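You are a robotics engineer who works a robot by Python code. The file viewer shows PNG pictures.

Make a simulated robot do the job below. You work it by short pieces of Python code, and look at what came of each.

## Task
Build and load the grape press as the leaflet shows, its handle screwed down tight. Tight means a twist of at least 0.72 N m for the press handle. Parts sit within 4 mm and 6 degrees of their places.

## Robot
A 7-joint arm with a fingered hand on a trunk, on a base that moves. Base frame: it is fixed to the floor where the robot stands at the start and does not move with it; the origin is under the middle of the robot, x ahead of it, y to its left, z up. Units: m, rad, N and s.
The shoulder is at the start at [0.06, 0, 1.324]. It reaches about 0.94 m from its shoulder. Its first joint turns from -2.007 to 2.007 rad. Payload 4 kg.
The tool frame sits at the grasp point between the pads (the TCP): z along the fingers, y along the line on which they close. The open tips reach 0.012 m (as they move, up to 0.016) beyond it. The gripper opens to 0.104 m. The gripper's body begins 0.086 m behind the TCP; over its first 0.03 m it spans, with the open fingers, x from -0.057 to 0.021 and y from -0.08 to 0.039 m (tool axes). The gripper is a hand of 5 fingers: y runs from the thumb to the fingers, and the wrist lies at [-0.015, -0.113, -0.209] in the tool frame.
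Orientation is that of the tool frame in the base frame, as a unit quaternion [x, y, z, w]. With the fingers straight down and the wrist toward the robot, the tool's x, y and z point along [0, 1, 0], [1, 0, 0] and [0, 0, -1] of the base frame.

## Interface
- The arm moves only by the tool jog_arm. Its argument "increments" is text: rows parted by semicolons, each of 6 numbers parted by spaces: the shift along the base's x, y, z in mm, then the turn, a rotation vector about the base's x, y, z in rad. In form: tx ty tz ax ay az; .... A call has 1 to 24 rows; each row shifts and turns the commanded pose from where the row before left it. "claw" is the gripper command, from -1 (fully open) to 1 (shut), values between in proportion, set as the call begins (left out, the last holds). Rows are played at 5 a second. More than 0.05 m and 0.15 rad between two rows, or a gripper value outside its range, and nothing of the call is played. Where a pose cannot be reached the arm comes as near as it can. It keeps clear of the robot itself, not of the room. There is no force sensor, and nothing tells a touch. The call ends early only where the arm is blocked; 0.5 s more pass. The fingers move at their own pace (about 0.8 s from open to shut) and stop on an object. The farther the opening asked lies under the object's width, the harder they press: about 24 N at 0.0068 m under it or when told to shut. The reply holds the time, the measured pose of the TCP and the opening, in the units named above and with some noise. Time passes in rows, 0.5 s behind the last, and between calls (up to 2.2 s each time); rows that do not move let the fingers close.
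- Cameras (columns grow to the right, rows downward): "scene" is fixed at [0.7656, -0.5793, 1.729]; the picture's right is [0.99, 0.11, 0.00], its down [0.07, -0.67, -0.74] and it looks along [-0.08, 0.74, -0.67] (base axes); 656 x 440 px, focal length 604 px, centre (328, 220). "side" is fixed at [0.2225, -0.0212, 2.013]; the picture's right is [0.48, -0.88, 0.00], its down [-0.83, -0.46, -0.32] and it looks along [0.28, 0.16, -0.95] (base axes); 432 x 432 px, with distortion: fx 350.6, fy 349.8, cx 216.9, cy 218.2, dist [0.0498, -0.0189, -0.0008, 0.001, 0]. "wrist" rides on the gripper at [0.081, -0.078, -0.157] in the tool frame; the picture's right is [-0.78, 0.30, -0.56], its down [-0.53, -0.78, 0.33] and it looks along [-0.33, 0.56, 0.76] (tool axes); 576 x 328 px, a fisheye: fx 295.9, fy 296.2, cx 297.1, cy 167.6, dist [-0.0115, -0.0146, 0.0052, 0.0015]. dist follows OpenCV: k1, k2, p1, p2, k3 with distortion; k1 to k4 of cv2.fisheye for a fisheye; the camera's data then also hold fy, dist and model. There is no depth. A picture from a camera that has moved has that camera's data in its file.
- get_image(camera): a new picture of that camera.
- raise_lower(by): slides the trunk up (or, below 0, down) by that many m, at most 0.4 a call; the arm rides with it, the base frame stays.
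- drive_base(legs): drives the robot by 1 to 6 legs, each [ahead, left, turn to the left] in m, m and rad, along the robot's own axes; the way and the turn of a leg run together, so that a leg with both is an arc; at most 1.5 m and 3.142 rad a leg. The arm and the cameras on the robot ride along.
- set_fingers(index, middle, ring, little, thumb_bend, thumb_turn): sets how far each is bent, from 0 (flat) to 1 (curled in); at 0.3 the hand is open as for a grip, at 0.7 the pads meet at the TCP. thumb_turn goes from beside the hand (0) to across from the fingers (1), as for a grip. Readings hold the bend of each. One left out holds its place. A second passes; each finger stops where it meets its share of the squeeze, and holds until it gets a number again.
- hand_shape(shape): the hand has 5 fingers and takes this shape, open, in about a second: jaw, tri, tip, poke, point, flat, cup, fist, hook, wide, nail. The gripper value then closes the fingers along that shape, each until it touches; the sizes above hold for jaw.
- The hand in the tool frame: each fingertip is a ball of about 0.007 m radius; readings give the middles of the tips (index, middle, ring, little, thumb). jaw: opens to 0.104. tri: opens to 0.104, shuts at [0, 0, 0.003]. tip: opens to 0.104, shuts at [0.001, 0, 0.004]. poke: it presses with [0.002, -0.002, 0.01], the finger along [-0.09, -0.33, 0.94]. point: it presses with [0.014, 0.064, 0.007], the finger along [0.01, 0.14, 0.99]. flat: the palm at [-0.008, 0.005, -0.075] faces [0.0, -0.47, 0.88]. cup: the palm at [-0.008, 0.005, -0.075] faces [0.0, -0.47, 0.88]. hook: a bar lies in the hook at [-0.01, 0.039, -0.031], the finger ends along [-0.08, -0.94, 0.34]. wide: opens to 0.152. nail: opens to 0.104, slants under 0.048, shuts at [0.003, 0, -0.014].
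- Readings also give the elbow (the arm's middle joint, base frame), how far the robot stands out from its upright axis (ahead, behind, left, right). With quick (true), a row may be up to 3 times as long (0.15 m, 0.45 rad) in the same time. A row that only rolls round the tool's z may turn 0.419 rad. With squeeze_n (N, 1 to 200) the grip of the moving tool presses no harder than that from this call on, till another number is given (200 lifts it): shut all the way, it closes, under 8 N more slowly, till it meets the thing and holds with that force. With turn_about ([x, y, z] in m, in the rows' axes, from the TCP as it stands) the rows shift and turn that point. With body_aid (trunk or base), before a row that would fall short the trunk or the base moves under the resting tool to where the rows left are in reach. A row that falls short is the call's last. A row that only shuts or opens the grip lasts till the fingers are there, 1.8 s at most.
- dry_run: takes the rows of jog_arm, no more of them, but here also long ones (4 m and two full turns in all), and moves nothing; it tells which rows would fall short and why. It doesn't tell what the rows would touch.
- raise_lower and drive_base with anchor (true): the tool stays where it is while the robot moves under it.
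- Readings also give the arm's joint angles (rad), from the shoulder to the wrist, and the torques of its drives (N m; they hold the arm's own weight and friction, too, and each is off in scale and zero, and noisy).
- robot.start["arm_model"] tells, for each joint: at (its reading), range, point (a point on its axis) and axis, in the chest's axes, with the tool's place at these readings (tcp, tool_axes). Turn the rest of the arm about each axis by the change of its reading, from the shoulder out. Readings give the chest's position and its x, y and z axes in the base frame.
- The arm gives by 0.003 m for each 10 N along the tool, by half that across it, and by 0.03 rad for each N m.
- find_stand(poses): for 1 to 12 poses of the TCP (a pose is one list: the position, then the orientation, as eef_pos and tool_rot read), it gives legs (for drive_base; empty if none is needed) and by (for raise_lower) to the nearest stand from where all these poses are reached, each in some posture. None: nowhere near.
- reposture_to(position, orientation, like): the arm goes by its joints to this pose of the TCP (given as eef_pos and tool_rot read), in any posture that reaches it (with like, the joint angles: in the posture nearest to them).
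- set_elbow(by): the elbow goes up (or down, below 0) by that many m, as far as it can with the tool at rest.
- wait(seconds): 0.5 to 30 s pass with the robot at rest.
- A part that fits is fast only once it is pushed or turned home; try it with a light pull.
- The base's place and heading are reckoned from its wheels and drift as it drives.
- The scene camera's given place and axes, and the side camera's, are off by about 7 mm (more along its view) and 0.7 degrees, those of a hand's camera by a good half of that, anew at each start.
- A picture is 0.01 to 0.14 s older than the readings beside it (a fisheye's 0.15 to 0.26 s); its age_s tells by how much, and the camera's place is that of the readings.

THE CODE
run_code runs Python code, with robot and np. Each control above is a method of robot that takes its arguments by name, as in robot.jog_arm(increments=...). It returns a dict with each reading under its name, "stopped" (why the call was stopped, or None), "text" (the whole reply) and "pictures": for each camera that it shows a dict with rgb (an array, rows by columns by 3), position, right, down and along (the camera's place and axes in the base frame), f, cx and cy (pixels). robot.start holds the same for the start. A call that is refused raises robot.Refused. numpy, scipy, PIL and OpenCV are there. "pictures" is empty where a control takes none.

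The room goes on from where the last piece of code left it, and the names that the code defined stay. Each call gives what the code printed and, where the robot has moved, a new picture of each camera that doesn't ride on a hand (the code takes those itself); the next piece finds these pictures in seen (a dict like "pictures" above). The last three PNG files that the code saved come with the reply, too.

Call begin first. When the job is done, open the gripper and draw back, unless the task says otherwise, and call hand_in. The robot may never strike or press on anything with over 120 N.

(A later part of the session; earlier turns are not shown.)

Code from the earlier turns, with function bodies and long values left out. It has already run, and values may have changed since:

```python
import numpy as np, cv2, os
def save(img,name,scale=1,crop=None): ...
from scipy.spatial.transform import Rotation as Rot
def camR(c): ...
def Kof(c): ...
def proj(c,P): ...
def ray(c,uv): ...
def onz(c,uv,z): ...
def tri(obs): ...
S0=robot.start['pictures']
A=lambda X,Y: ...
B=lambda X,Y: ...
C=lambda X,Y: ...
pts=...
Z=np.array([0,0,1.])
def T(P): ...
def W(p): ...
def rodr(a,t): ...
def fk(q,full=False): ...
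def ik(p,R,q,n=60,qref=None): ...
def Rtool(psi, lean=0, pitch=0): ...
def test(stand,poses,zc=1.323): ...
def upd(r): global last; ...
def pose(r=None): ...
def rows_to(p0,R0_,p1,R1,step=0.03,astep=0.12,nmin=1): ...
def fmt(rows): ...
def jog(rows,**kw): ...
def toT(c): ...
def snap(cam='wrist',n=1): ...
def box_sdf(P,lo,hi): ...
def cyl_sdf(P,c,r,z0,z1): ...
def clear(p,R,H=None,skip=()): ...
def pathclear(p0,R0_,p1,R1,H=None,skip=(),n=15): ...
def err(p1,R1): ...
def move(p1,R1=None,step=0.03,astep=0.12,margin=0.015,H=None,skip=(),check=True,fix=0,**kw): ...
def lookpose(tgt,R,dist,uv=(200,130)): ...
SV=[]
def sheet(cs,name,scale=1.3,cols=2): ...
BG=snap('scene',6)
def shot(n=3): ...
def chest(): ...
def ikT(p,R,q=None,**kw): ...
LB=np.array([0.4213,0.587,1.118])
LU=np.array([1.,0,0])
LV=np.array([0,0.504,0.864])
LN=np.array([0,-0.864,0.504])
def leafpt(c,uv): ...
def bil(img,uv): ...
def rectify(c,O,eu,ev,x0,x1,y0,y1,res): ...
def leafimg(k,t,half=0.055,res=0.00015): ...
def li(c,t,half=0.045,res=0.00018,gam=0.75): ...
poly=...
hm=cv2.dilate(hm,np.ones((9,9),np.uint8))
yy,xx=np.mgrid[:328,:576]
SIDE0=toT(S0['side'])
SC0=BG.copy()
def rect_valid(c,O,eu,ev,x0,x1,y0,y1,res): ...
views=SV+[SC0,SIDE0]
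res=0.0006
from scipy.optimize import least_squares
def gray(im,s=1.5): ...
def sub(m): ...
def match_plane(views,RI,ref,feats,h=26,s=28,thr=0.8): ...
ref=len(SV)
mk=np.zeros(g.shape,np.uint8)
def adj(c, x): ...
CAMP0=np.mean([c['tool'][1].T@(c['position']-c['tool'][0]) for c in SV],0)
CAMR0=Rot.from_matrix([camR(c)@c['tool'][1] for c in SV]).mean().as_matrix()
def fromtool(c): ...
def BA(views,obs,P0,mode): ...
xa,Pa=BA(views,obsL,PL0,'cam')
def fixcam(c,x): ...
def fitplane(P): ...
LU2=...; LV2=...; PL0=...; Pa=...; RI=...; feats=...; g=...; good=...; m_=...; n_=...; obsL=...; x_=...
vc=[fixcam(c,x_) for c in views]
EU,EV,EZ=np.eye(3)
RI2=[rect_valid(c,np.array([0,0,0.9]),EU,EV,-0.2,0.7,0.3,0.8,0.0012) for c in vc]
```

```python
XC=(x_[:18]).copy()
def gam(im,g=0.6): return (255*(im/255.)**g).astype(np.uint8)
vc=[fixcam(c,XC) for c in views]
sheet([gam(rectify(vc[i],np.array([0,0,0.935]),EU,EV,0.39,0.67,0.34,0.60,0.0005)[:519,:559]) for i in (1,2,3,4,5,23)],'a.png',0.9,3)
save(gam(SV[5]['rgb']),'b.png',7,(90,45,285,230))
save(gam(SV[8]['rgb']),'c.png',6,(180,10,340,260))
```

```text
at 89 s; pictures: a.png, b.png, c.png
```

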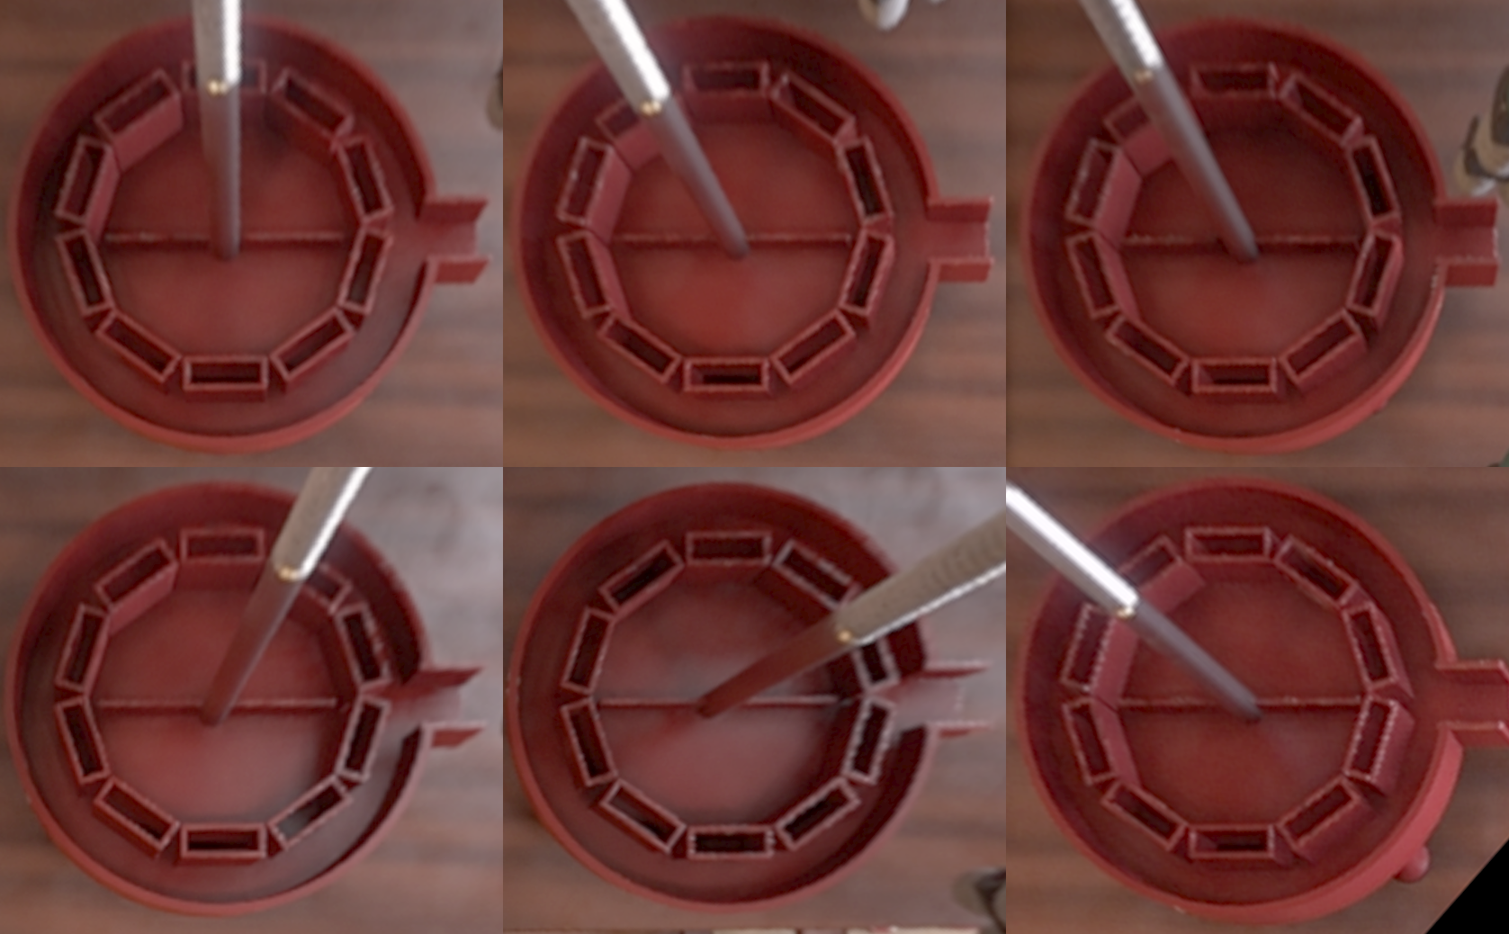

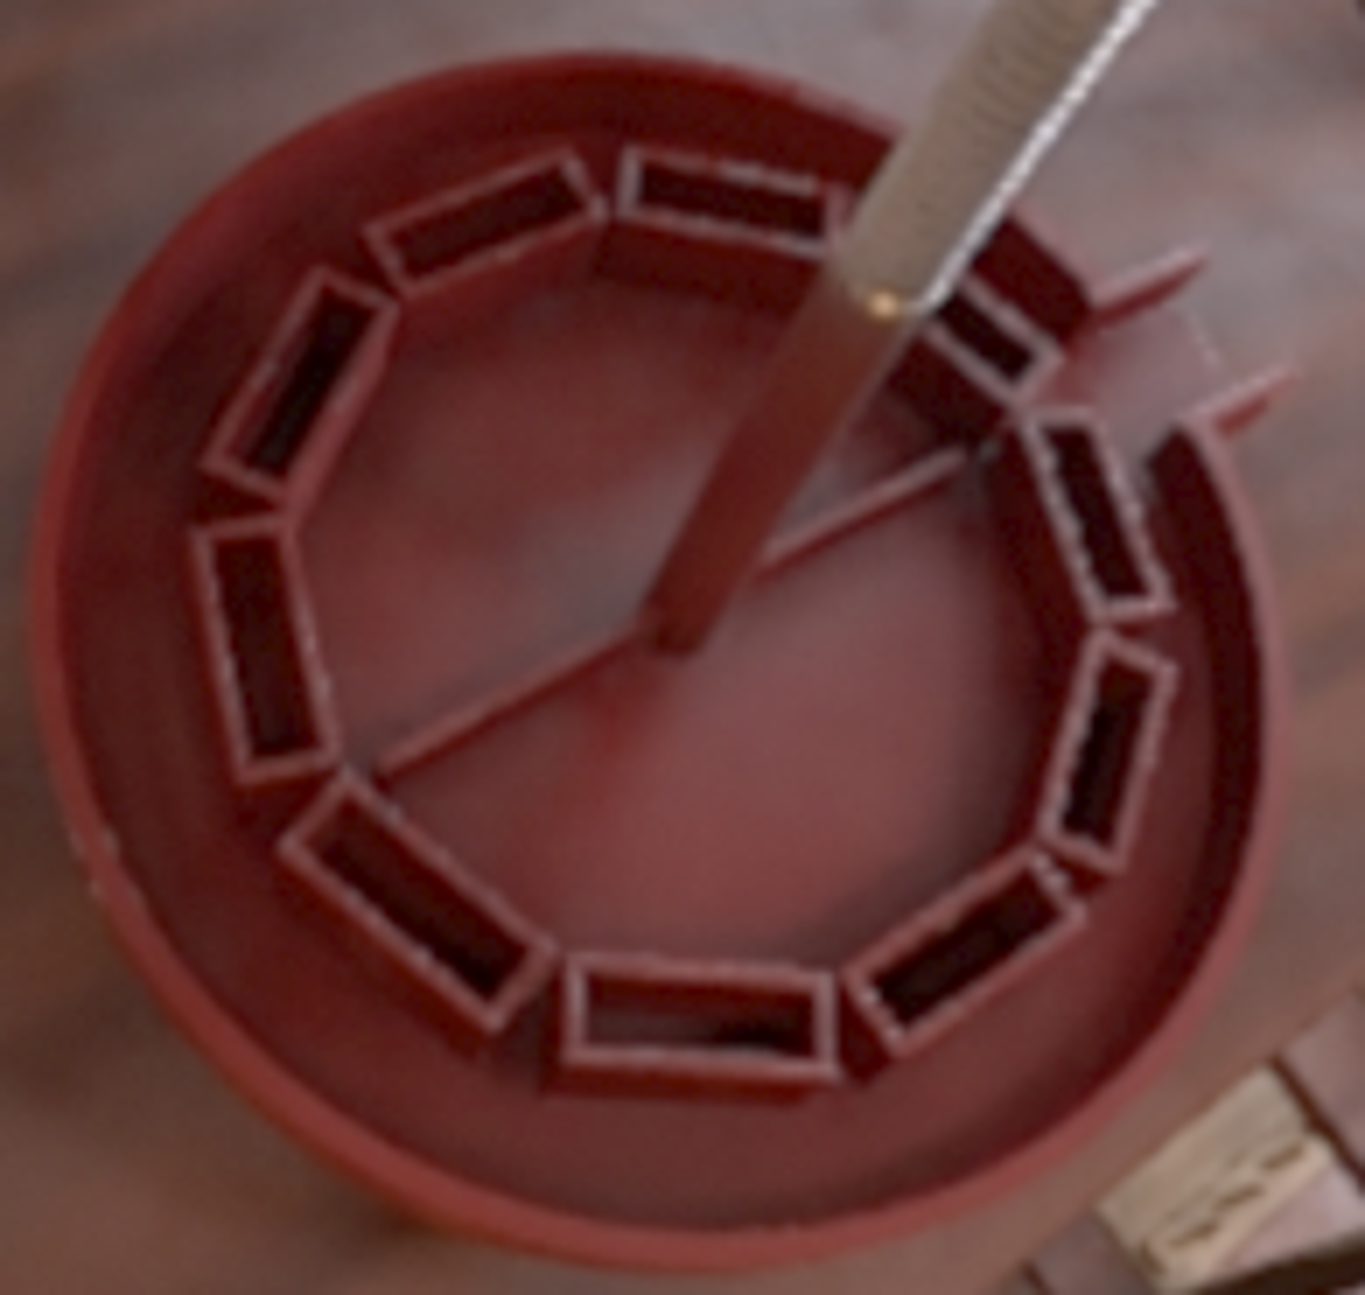

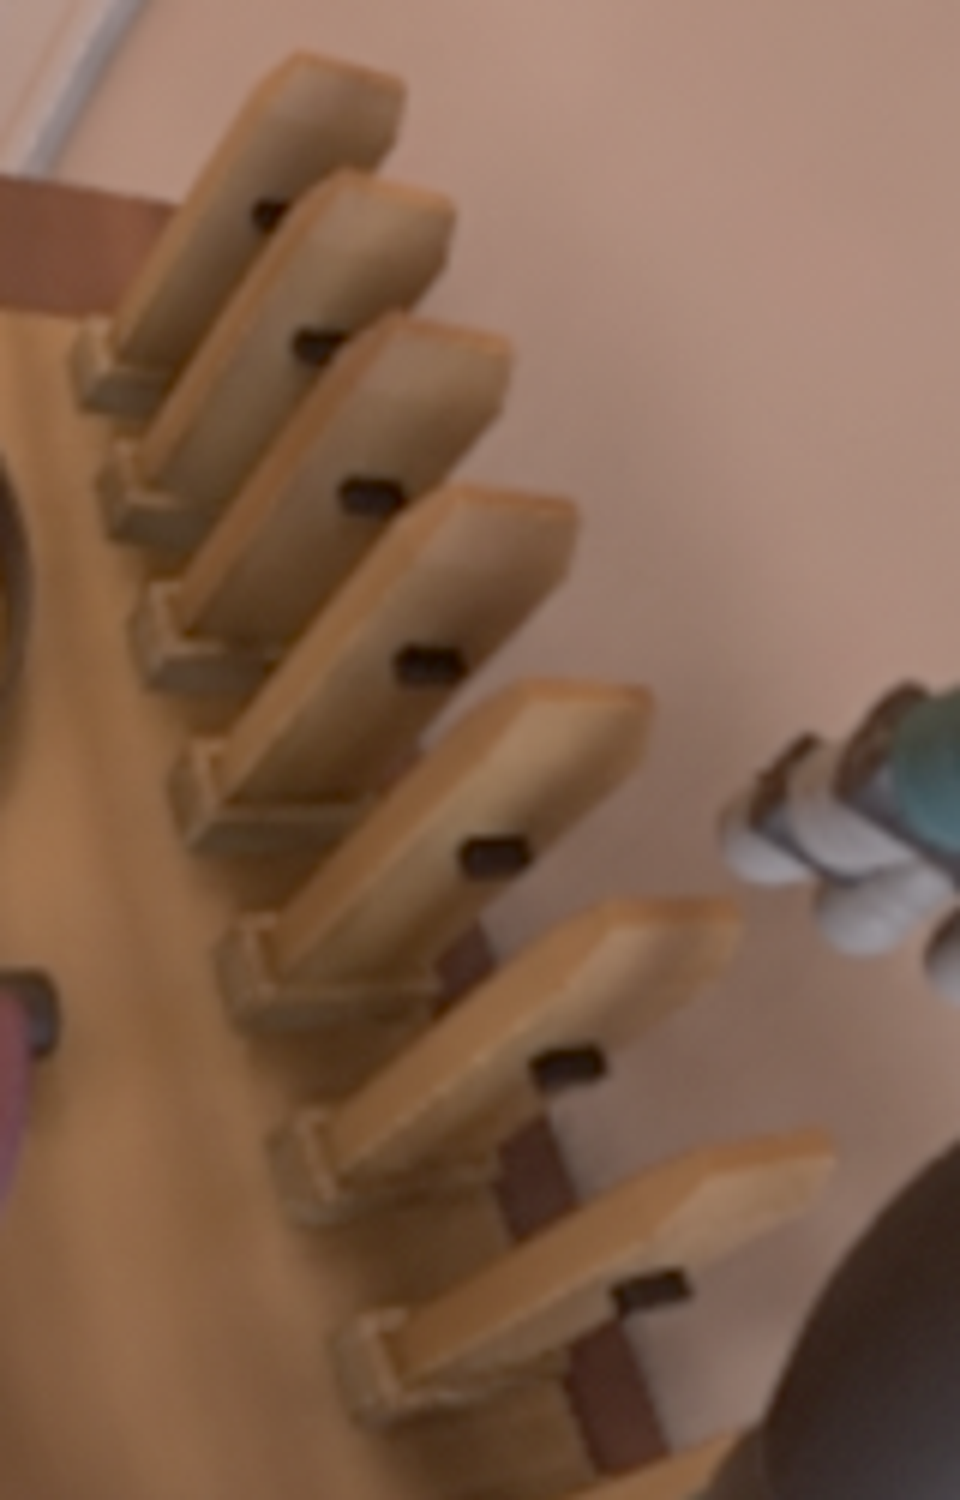

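```python
def fimg(c):
    if '_f' not in c: c['_f']=cv2.GaussianBlur((c['rgb'].astype(np.float32)/255)**0.6,(0,0),0.6)
    return c['_f']
def seg(a,b,n=None,ds=0.004,trim=0.12):
    a=np.array(a,float);b=np.array(b,float);n=n or max(2,int(np.linalg.norm(b-a)/ds))
    t=np.linspace(trim,1-trim,n)[:,None];return np.c_[a+(b-a)*t,np.tile((b-a)/np.linalg.norm(b-a),(n,1))]
def arc(c,r,a0,a1,n):
    a=np.radians(np.linspace(a0,a1,n));z=0*a
    return np.c_[np.array(c)+r*np.c_[np.cos(a),np.sin(a),z],np.c_[-np.sin(a),np.cos(a),z]]
def xf(S,p,R): return np.c_[S[:,:3]@R.T+p,S[:,3:]@R.T]
def Rz(deg): return rodr(Z,np.radians(deg))
def measure(c,S,kind='edge',rng_=4,minstr=0.012,mask=None,tl=2):
    uv=proj(c,S[:,:3]);t=proj(c,S[:,:3]+S[:,3:6]*1e-4)-uv;t/=np.linalg.norm(t,axis=1)[:,None]+1e-12;n=np.c_[-t[:,1],t[:,0]]
    H_,W_=c['rgb'].shape[:2]
    ok=(uv[:,0]>4)&(uv[:,0]<W_-4)&(uv[:,1]>4)&(uv[:,1]<H_-4)&((S[:,:3]-c['position'])@c['along']>0)
    if mask is None and c.get('model')=='fisheye': mask=c.get('mask',hm)
    if mask is not None: ok&=mask[np.clip(uv[:,1].astype(int),0,H_-1),np.clip(uv[:,0].astype(int),0,W_-1)]==0
    st=0.25;s=np.arange(-rng_-2,rng_+2.01,st);a=np.linspace(-tl,tl,5)
    G=uv[:,None,None]+s[None,:,None,None]*n[:,None,None]+a[None,None,:,None]*t[:,None,None]
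    pr=bil(fimg(c),G.reshape(len(S),-1,2)).reshape(len(S),len(s),5,3).mean(2)
    k=8
    if kind=='edge': sc_=np.linalg.norm(pr[:,k+3:len(s)-k+3]-pr[:,k-3:len(s)-k-3],axis=2)
    else:
        g=pr.mean(2);sc_=g[:,k:len(s)-k]-0.5*(g[:,k+7:len(s)-k+7]+g[:,k-7:len(s)-k-7])
        if kind=='dark': sc_=-sc_
    ss=s[k:len(s)-k]
    pk=np.zeros_like(sc_,bool);pk[:,1:-1]=(sc_[:,1:-1]>=sc_[:,:-2])&(sc_[:,1:-1]>sc_[:,2:])
    w_=np.where(pk,sc_*np.exp(-0.5*(ss/(rng_*0.8))**2),-1);i=np.clip(w_.argmax(1),1,len(ss)-2);ar=np.arange(len(S))
    ok&=(w_[ar,i]>0)&(sc_[ar,i]>minstr)
    den=sc_[ar,i-1]-2*sc_[ar,i]+sc_[ar,i+1];d=ss[i]+st*0.5*(sc_[ar,i-1]-sc_[ar,i+1])/np.where(den==0,-1,den)
    return ok,uv+d[:,None]*n,n,sc_[ar,i]
def occl(c,P,sdfs,n=40,eps=0.002):
    d=c['position']-P;d/=np.linalg.norm(d,axis=1)[:,None];o=np.zeros(len(P),bool)
    for t in np.linspace(0.008,0.25,n):
        for f in sdfs: o|=f(P+d*t)<eps
    return o
def draw(c,S,scale=4,crop=None,col=(0,255,0),g=0.6,pts=None,im=None,rad=1):
    H_,W_=c['rgb'].shape[:2]
    if crop is None:
        uv=proj(c,S[:,:3]);crop=(int(max(0,uv[:,0].min()-12)),int(max(0,uv[:,1].min()-12)),int(min(W_,uv[:,0].max()+12)),int(min(H_,uv[:,1].max()+12)))
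    x0,y0,x1,y1=crop
    if im is None: im=cv2.resize(gam(c['rgb'][y0:y1,x0:x1],g),None,fx=scale,fy=scale,interpolation=cv2.INTER_CUBIC)
    for u,v in proj(c,S[:,:3]):
        if abs(u)<2000 and abs(v)<2000: cv2.circle(im,(int(((u-x0)*scale-0.5)*16),int(((v-y0)*scale-0.5)*16)),rad*16,col,-1,cv2.LINE_AA,4)
    return im
def tile(ims,name,cols=3,size=500):
    o=[]
    for im in ims:
        f=size/max(im.shape[:2]);im=cv2.resize(im,None,fx=f,fy=f,interpolation=cv2.INTER_AREA if f<1 else cv2.INTER_CUBIC)[:size,:size]
        b=np.zeros((size,size,3),np.uint8);b[:im.shape[0],:im.shape[1]]=im;o.append(b)
    sheet(o,name,1,cols)
def sockets(m):
    cu,cv_,z,yaw,ri,ro,hw=m[:7];o=[]
    for k in range(10):
        R=Rz(yaw*100+18+36*k);p=np.array([cu,cv_,z])
        o+= [xf(seg((ri,-hw,0),(ri,hw,0),6),p,R),xf(seg((ro,-hw,0),(ro,hw,0),6),p,R),xf(seg((ri,hw,0),(ro,hw,0),2,trim=0.35),p,R),xf(seg((ri,-hw,0),(ro,-hw,0),2,trim=0.35),p,R)]
    return np.vstack(o)
m0=np.array([0.5145,0.4735,0.935,0.0,0.076,0.090,0.0215])
tile([draw(vc[i],sockets(m0)) for i in (1,2,3,4,5,23)],'a.png')
```

```text
at 89 s; pictures: a.png
```

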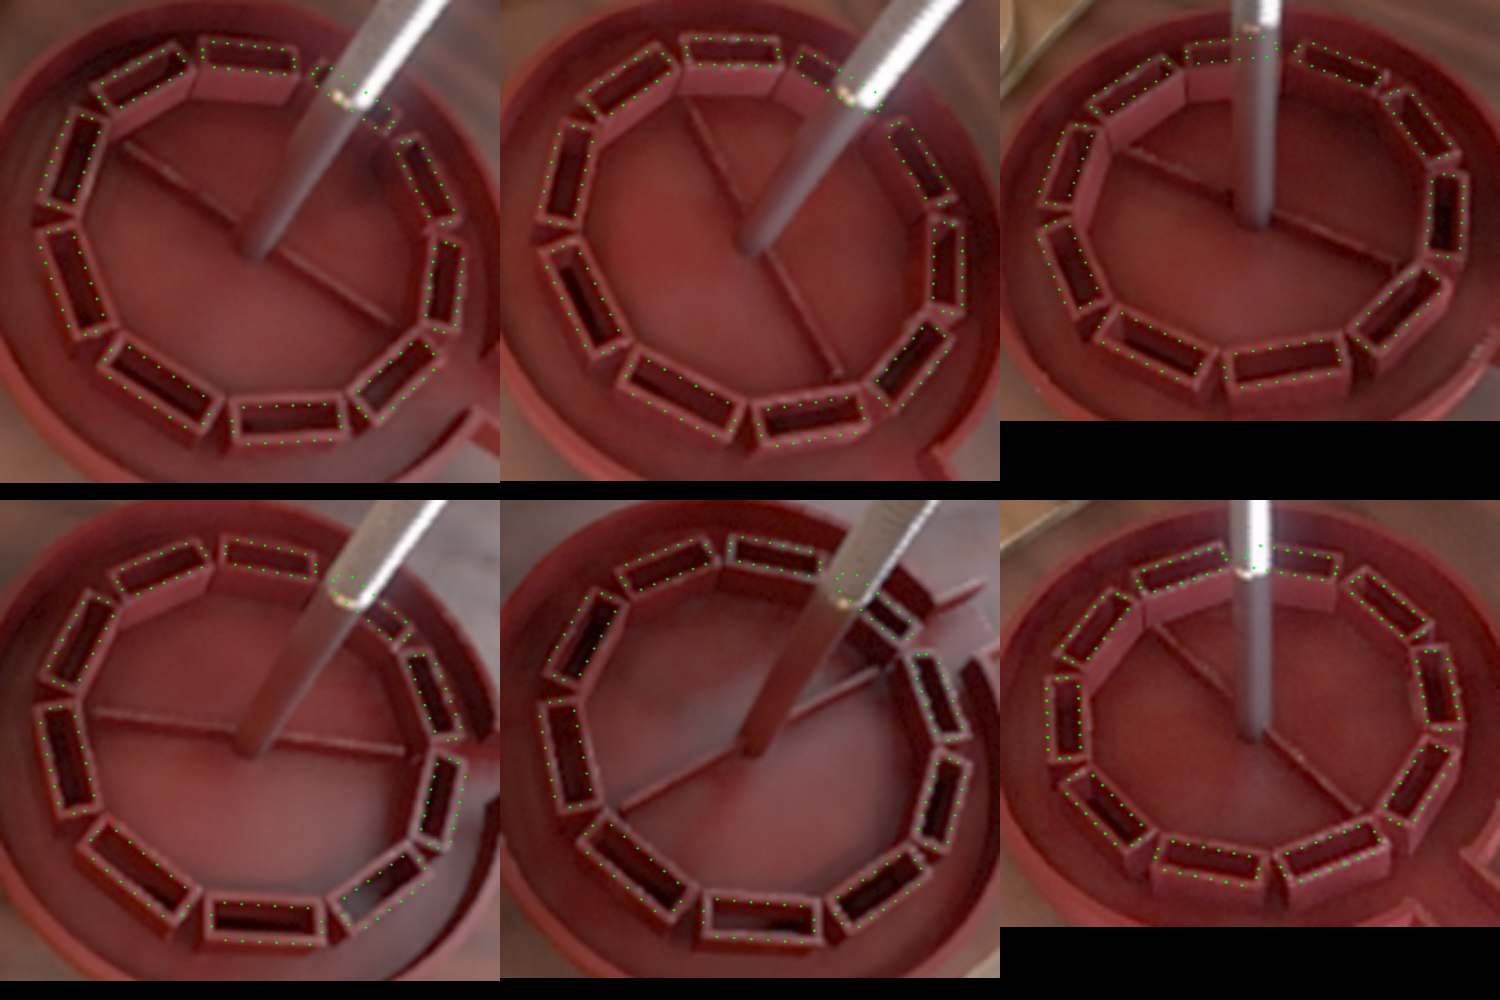

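```python
scC,sdC=vc[23],vc[24]
A=lambda X,Y:(scC,(60+X/4,80+Y/4)); B=lambda X,Y:(sdC,(40+X/5,120+Y/5))
for k,o in pts.items():
    oo=[(scC,o[0][1]),(sdC,o[1][1])];P,e=tri(oo);print(k,P,e)
im=gam(rectify(vc[22],np.array([0,0,0.9]),EU,EV,-0.18,0.36,0.33,0.79,0.0004))
def grid(im,x0,y1,res,step=0.05):
    im=im.copy()
    for x in np.arange(np.ceil(x0/step)*step,x0+im.shape[1]*res,step):
        X=int(round((x-x0)/res));im[::4,X:X+1]=(0,255,255);cv2.putText(im,f'{x:.2f}',(X+2,12),0,0.45,(255,255,255),1)
    for y in np.arange(np.floor(y1/step)*step,y1-im.shape[0]*res,-step):
        Y=int(round((y1-y)/res));im[Y:Y+1,::4]=(0,255,255);cv2.putText(im,f'{y:.2f}',(2,Y-2),0,0.45,(255,255,255),1)
    return im
save(grid(im,-0.18,0.79,0.0004),'a.png')
save(grid(gam(rectify(vc[11],np.array([0,0,0.9]),EU,EV,-0.18,0.36,0.33,0.79,0.0004)),-0.18,0.79,0.0004),'b.png')
```

```text
spindle top [0.5129 0.4743 1.1137] [array([ 0.1, -0. ]), array([0. , 0.1])]
board NR [0.3226 0.3551 0.869 ] [array([-0.2,  0.2]), array([-0. , -0.1])]
board NL [-0.1637  0.3507  0.8721] [array([0., 0.]), array([0., 0.])]
knob near [0.2398 0.4515 0.91  ] [array([ 0.2, -0.1]), array([0. , 0.1])]
knob far [0.2491 0.5515 0.9083] [array([ 0.1, -0. ]), array([0. , 0.1])]
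spindle base [0.5141 0.4753 0.9106] [array([-0.1,  0.1]), array([-0. , -0.1])]
washer [-0.0715  0.5824  0.8929] [array([ 0.2, -0.1]), array([0. , 0.2])]
stave0 top [-0.1342  0.7365  1.0089] [array([ 1.5, -1.1]), array([0.2, 1.4])]
stave8 top [0.2405 0.7451 1.0019] [array([ 1.2, -1. ]), array([0.1, 1. ])]
grapeA corner [0.314  0.6162 0.9599] [array([-0.9,  0.7]), array([-0.1, -0.7])]
grapeA corner2 [0.182  0.6144 0.9545] [array([-0.5,  0.4]), array([-0. , -0.4])]
grapeB corner [0.0899 0.6242 0.9563] [array([ 0.2, -0.1]), array([0. , 0.1])]
grapeB corner2 [0.0901 0.4914 0.9565] [array([ 0.1, -0.1]), array([0. , 0.1])]
plate near L [0.1685 0.4106 0.8862] [array([ 0.6, -0.3]), array([0.1, 0.4])]
plate near R [0.3089 0.4096 0.8863] [array([-0.4,  0.3]), array([-0. , -0.2])]
leaflet BL [0.412  0.6058 1.1057] [array([ 0.5, -0.3]), array([0. , 0.3])]
shelf corner [0.3835 0.5951 1.0985] [array([-0.6,  0.5]), array([-0. , -0.4])]
at 89 s; pictures: a.png, b.png
```

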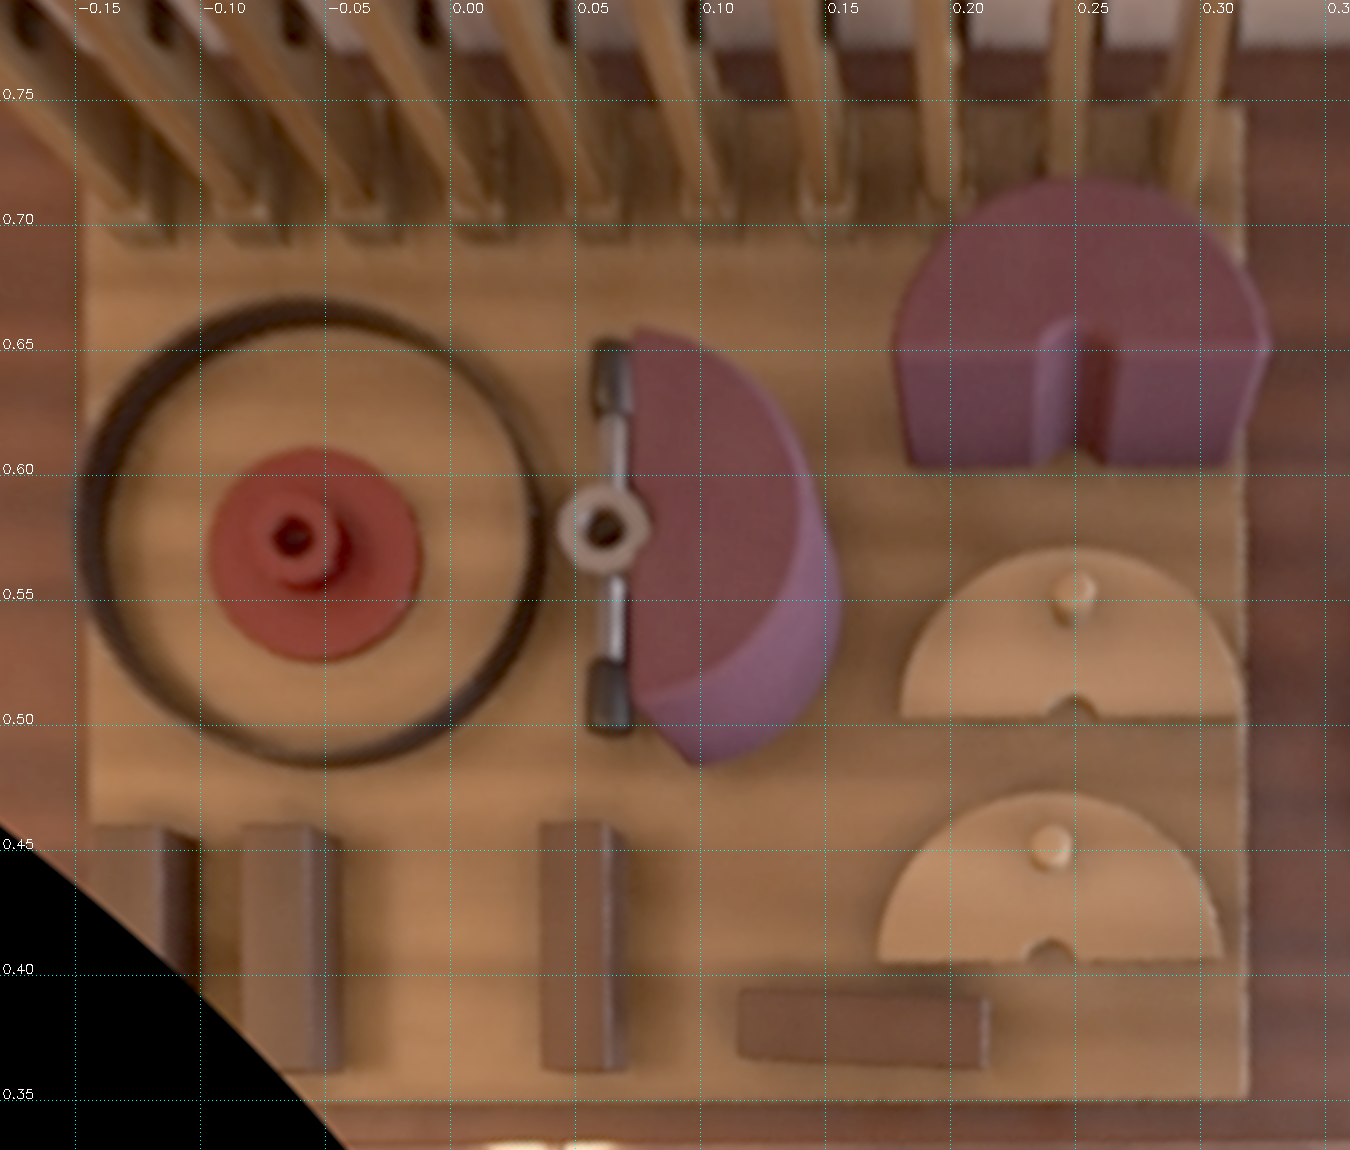

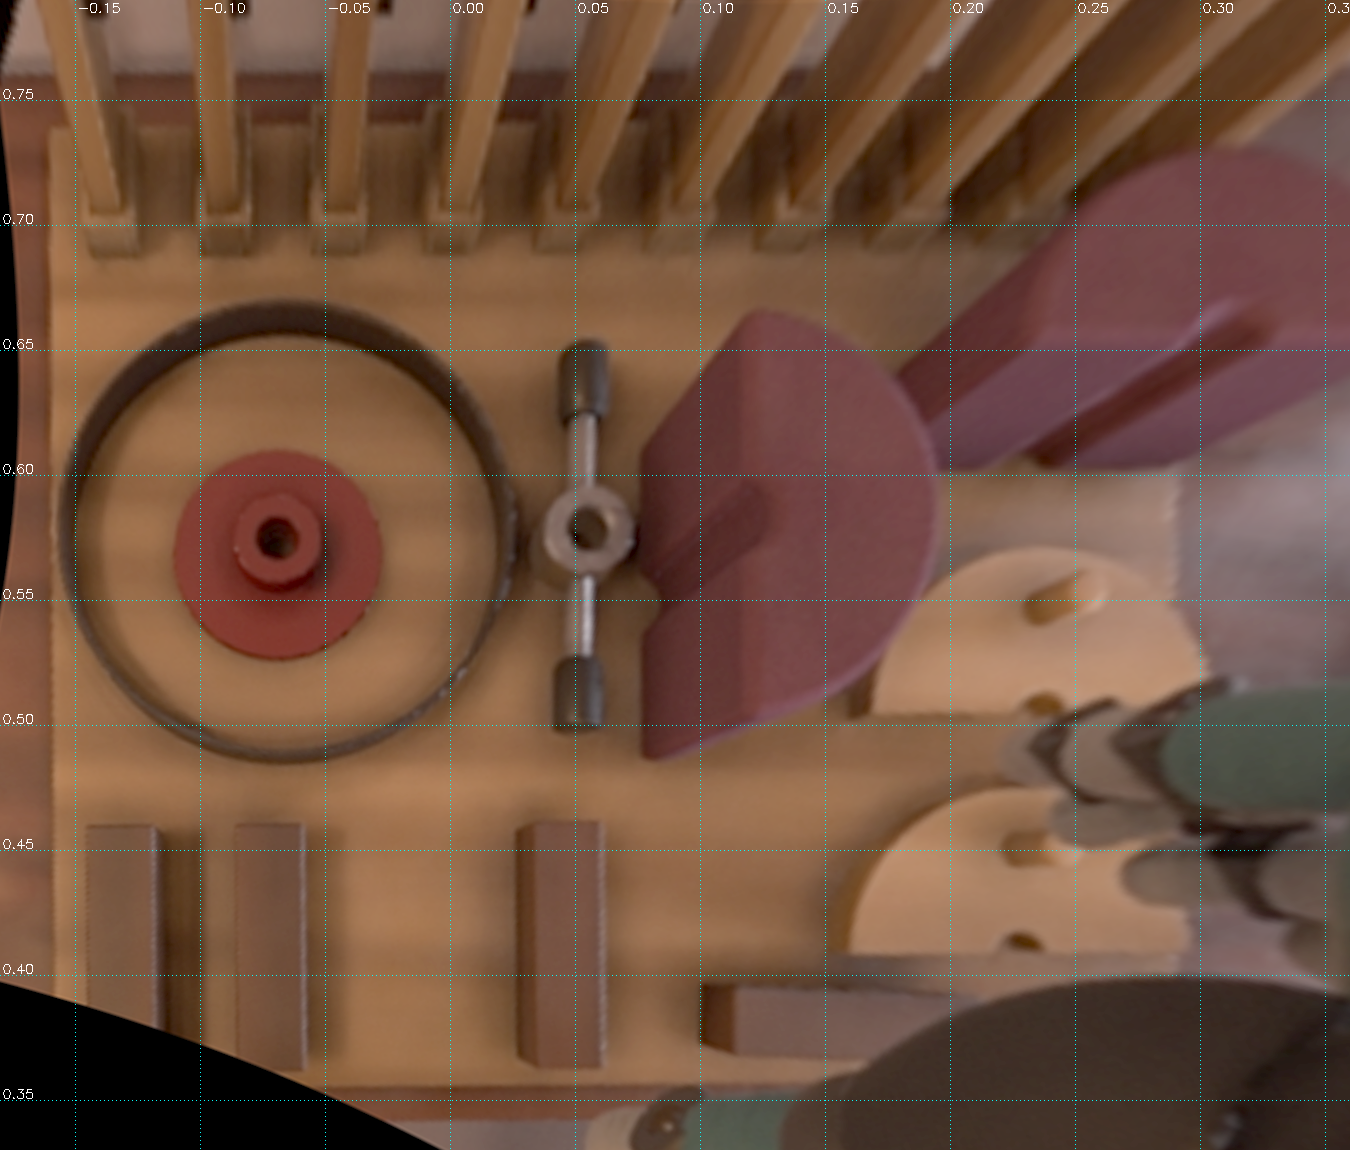

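```python
def place(S,m,z): return xf(S,np.array([m[0],m[1],z]),Rz(m[2]*100))
def halfdisc(R_,off,notch=0.018):
    a=np.degrees(np.arcsin(off/R_));x=np.sqrt(R_**2-off**2)
    return np.vstack([arc((0,0,0),R_,a+6,174-a,22),seg((-x,off,0),(-notch,off,0),5),seg((notch,off,0),(x,off,0),5)])
def rect(L,Wd,nl=8,nw=3):
    c=[(-L/2,-Wd/2,0),(L/2,-Wd/2,0),(L/2,Wd/2,0),(-L/2,Wd/2,0)]
    return np.vstack([seg(c[i],c[(i+1)%4],nl if i%2==0 else nw,trim=0.12 if i%2==0 else 0.25) for i in range(4)])
MOD={ # name: (init, function, kind, side height); outlines run counter-clockwise
'sock':(np.array([0.5145,0.4735,0.934,0.0,0.076,0.090,0.0215]),sockets,'ridge',0),
'plates':(np.array([0.2385,0.408,0,0.2475,0.507,0,0.886,0.0705,0.002]),lambda m:np.vstack([place(halfdisc(m[7],m[8]),m[3*i:3*i+3],m[6]) for i in range(2)]),'edge',0.015),
'blocks':(np.array([-0.1305,0.412,0.9,-0.072,0.412,0.9,0.0485,0.413,0.9,0.165,0.380,-0.02,0.898,0.099,0.027]),lambda m:np.vstack([place(rect(m[13],m[14]),m[3*i:3*i+3],m[12]) for i in range(4)]),'edge',0.027),
'board':(np.array([0.080,0.557,0.003,0.871,0.485,0.409]),lambda m:place(rect(m[4],m[5],20,16),m[:3],m[3])[np.r_[0:32,60:72]],'edge',0.006),
'cakes':(np.array([0.248,0.613,0,0.088,0.558,-0.9,0.957,0.067,0.002]),lambda m:np.vstack([place(halfdisc(m[7],m[8]),m[3*i:3*i+3],m[6]) for i in range(2)]),'edge',0.085),
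'washer':(np.array([-0.071,0.582,0.876,0.044]),lambda m:arc(m[:3],m[3],0,345,24),'edge',0.004),
}
def visible(c,name,S,h):
    P=S[:,:3];ok=np.ones(len(S),bool)
    sdfs=[lambda Q:cyl_sdf(Q,(0.5135,0.4745),0.009,0.9,1.115)]
    if name!='cakes':
        sdfs+=[lambda Q:np.maximum(cyl_sdf(Q,(0.248,0.613),0.068,0.87,0.958),0.613-Q[:,1]),lambda Q:np.maximum(cyl_sdf(Q,(0.088,0.558),0.068,0.87,0.958),0.088-Q[:,0])]
    ok&=~occl(c,P,sdfs)
    if h>0:
        nrm=np.cross(S[:,3:],Z);far=((c['position']-P)*nrm).sum(1)<0
        uv=proj(c,P);t=proj(c,P+S[:,3:]*1e-4)-uv;t/=np.linalg.norm(t,axis=1)[:,None];d=proj(c,P-Z*h)-uv
        ok&=far|(np.abs(d[:,0]*t[:,1]-d[:,1]*t[:,0])>6)
    return ok
SCB=BG.copy()
views=SV+[SCB,SIDE0]
names=list(MOD);M={k:MOD[k][0].copy() for k in names}
nW=len(SV)
ab0=np.c_[(Pa-m_)@LU2,(Pa-m_)@LV2]
byvL={i:(np.array([o[1] for o in obsL if o[0]==i]),np.array([o[2] for o in obsL if o[0]==i])) for i in set(o[0] for o in obsL)}
def gather(cs,M,rng_):
    E=[]
    for i,c in enumerate(cs):
        for k in names:
            S=MOD[k][1](M[k]);ok,q,n,st=measure(c,S,MOD[k][2],rng_,0.02)
            if ok.sum()<4: continue
            ok&=visible(c,k,S,MOD[k][3])
            if c.get('model')=='radial': ok&=(q[:,1]<300)
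            if ok.sum()>=4: E.append((i,k,np.where(ok)[0],q[ok],n[ok]))
    return E
def fullBA(mode,E,X0,sp=0.0012,sr=0.0025):
    vs=[fromtool(c) if (mode=='tool' and 'fisheye'==c.get('model')) else c for c in views]
    def unpack(x):
        o=18;dv=x[o:o+6*nW].reshape(-1,6);o+=6*nW;Mm={}
        for k in names: Mm[k]=x[o:o+len(M[k])];o+=len(M[k])
        pl=x[o:o+3];ab=x[o+3:].reshape(-1,2)
        P=m_+ab[:,:1]*LU2+ab[:,1:]*LV2+(pl[0]+pl[1]*ab[:,:1]+pl[2]*ab[:,1:])*n_
        cs=[adj(fixcam(c,x),dv[i]) if i<nW else fixcam(c,x) for i,c in enumerate(vs)]
        return cs,Mm,P,dv,ab
    def f(x):
        cs,Mm,P,dv,ab=unpack(x);SS={k:MOD[k][1](Mm[k]) for k in names}
        r1=np.concatenate([(proj(cs[i],P[j])-uv).ravel() for i,(j,uv) in byvL.items()]+[((proj(cs[i],SS[k][j,:3])-q)*n).sum(1)*0.7 for i,k,j,q,n in E])/0.3
        r1=np.sign(r1)*np.sqrt(np.log1p(r1**2))
        return np.concatenate([r1,x[:18]/np.tile([.01,.01,.01,.02,.02,.02],3),(dv/np.r_[[sp]*3,[sr]*3]).ravel(),(ab-ab0).ravel()/0.05]+[(Mm[k]-MOD[k][0])/0.03 for k in names])
    x=X0.copy();lam=1e-3
    for it in range(8):
        r0=f(x);J=np.array([(f(x+np.eye(len(x))[i]*1e-6)-r0)/1e-6 for i in range(len(x))]).T;Hh=J.T@J
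        for t in range(8):
            dx=-np.linalg.solve(Hh+lam*np.diag(np.diag(Hh))*1e-3,J.T@r0)
            if (f(x+dx)**2).sum()<(r0**2).sum(): x+=dx;lam/=10;break
            lam*=10
        if np.abs(dx).max()<2e-5: break
    print(mode,'cost',(f(x)**2).sum(),len(r0),'prior',((unpack(x)[3]/np.r_[[sp]*3,[sr]*3])**2).sum())
    return x,unpack(x)
import time;t0=time.time()
X0=np.r_[XC,np.zeros(6*nW),np.concatenate([M[k] for k in names]),np.zeros(3),ab0.ravel()]
cs=[fixcam(c,XC) for c in views]
E=gather(cs,M,4);print(sum(len(e[2]) for e in E),time.time()-t0)
Xc,(cs,M,PLf,dv,_)=fullBA('cam',E,X0);print(time.time()-t0)
print(Xc[:18].reshape(3,6));print(M)
```

```text
4162 1.2416884899139404
cam cost 2334.696340683973 5486 prior 39.002457632515444
40.443169593811035
[[ 0.0023  0.003  -0.0068  0.0045 -0.0009 -0.0015]
 [ 0.0057 -0.0027 -0.002  -0.0026 -0.0012 -0.0078]
 [-0.002   0.0044 -0.0002  0.0091 -0.01   -0.0107]]
{'sock': array([0.5143, 0.4731, 0.9337, 0.0035, 0.0742, 0.0896, 0.0216]), 'plates': array([ 0.2396,  0.405 , -0.0003,  0.2484,  0.5052,  0.0028,  0.8865,  0.0707,  0.002 ]), 'blocks': array([-0.1321,  0.4104,  0.9042, -0.0724,  0.4108,  0.9038,  0.0479,  0.4115,  0.9049,  0.1632,  0.3781, -0.0385,  0.8968,  0.1001,  0.0289]), 'board': array([0.0781, 0.5604, 0.0015, 0.8695, 0.4889, 0.4216]), 'cakes': array([ 0.248 ,  0.6083,  0.0336,  0.083 ,  0.5564, -0.8962,  0.9563,  0.0674,  0.006 ]), 'washer': array([-0.0694,  0.5785,  0.8755,  0.0448])}
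at 89 s; pictures: none, as the robot has not moved
```

```python
E=gather(cs,M,2.5)
Xt,(cst,Mt,_,dvt,_)=fullBA('tool',E,Xc);print(Xt[:18].reshape(3,6));print(Mt['sock'],Mt['blocks'][-3:])
Xc,(cs,M,PLf,dv,_)=fullBA('cam',E,Xc)
print(Xc[:18].reshape(3,6));print(M)
print(np.c_[dv[:,:3]*1000,np.degrees(dv[:,3:]),dvt[:,:3]*1000,np.degrees(dvt[:,3:])].round(2))
allS=np.vstack([MOD[k][1](M[k]) for k in names])
save(draw(cs[11],allS,4,(0,0,400,328)),'a.png');save(draw(cs[6],allS,4,(0,0,400,328)),'b.png');save(draw(cs[23],allS,4,(60,80,410,430)),'c.png')
```

```text
tool cost 2792.6319142566113 5471 prior 124.21135225671804
[[ 0.0005  0.0044 -0.0055  0.0041 -0.002  -0.002 ]
 [ 0.0064 -0.0011 -0.001  -0.0032 -0.0021 -0.0074]
 [-0.0019  0.0043  0.001   0.0078 -0.0102 -0.0113]]
[0.5142 0.4729 0.9306 0.0037 0.0743 0.0897 0.0216] [0.8937 0.1001 0.0289]
cam cost 1695.1205205320798 5471 prior 39.45672159218651
[[ 0.0026  0.0031 -0.0066  0.0037 -0.0012 -0.0011]
 [ 0.0057 -0.0027 -0.0012 -0.003  -0.0014 -0.0065]
 [-0.0013  0.0033  0.0005  0.0078 -0.0103 -0.0104]]
{'sock': array([0.5143, 0.4725, 0.9338, 0.0031, 0.0741, 0.0895, 0.0216]), 'plates': array([ 0.2399,  0.4045, -0.0007,  0.2488,  0.5046,  0.0022,  0.887 ,  0.0706,  0.0019]), 'blocks': array([-0.1316,  0.4102,  0.9036, -0.0719,  0.4106,  0.9037,  0.0483,  0.4112,  0.9043,  0.1634,  0.378 , -0.0348,  0.8971,  0.0999,  0.0288]), 'board': array([0.0779, 0.5542, 0.0018, 0.8699, 0.4898, 0.4098]), 'cakes': array([ 0.2474,  0.6078,  0.0387,  0.0835,  0.5567, -0.8958,  0.9565,  0.0661,  0.0058]), 'washer': array([-0.0688,  0.5779,  0.8756,  0.0448])}
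[[ 1.31  0.47  0.55 -0.01 -0.11 -0.    1.49  0.27 -0.14 -0.02 -0.03 -0.05]
 [-0.33 -0.23 -0.43 -0.03 -0.11 -0.03  1.22  0.6   0.02  0.01 -0.09 -0.14]
 [-0.49 -0.26 -0.54  0.06  0.04 -0.12  0.93 -0.43 -0.26  0.1  -0.05 -0.03]
 [-0.29 -0.45 -0.73  0.1  -0.15  0.07  0.4   0.07  0.33  0.09 -0.09 -0.09]
 [ 1.56 -0.15 -0.53 -0.05 -0.05 -0.07  1.29 -1.96  1.3  -0.01  0.01 -0.04]
 [ 0.19 -0.58 -0.44 -0.08 -0.06  0.11  1.47 -0.47 -0.12 -0.07  0.03  0.07]
 [-0.03  0.67  1.52  0.07 -0.02  0.05  1.21 -0.88  0.4   0.09  0.06  0.04]
 [-0.79 -1.54 -0.05 -0.05 -0.02 -0.04  0.58 -1.27 -0.11  0.04 -0.03 -0.12]
 [-0.87  1.24  0.66  0.02  0.05  0.04 -0.64  0.63  0.06  0.03 -0.02  0.07]
 [-0.46  0.57 -0.51  0.02 -0.12 -0.09 -0.91 -0.9   0.24  0.01  0.01 -0.03]
 [ 0.33 -0.31  0.25  0.03  0.06  0.06 -0.47  0.25 -0.49  0.08  0.04  0.05]
 [-0.29  0.12  0.62  0.05  0.12  0.15  0.01  0.22  0.38  0.07  0.1   0.12]
 [-0.98  0.21 -0.4  -0.01  0.17 -0.04 -1.01 -0.29 -0.06 -0.04  0.13  0.05]
 [-0.28  0.41  0.47  0.02 -0.05 -0.09  0.03 -0.11  1.21  0.05 -0.04  0.01]
 [-0.51  0.77 -0.24 -0.18  0.03  0.02 -4.97  5.75 -2.57 -0.4  -0.39 -0.1 ]
 [ 0.38  0.22 -0.2  -0.11  0.03  0.03  0.15  3.64 -0.27 -0.25  0.07  0.04]
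 [ 1.17 -1.65  0.16  0.07  0.06  0.07 -1.32  0.22 -0.86  0.01 -0.08 -0.03]
 [-0.46 -0.28  0.29 -0.03 -0.01  0.02 -3.04  0.56 -1.65  0.   -0.3   0.08]
 [ 0.62  1.31 -0.64  0.08  0.07  0.07  0.39  1.31 -1.15  0.07  0.07  0.1 ]
 [-0.73 -0.47  0.93  0.05 -0.02 -0.13  0.37 -0.16  0.51  0.09 -0.04 -0.01]
 [ 0.23 -0.21 -0.39 -0.02  0.08 -0.02 -0.53 -0.92 -0.28 -0.1   0.11 -0.08]
 [ 0.1   0.56 -0.65 -0.03  0.11 -0.08 -0.48  0.56  0.37 -0.09  0.06 -0.08]
 [ 0.52 -0.38  0.06  0.05 -0.1   0.02  0.57 -0.28 -0.71 -0.    0.12  0.06]]
at 89 s; pictures: a.png, b.png, c.png
```

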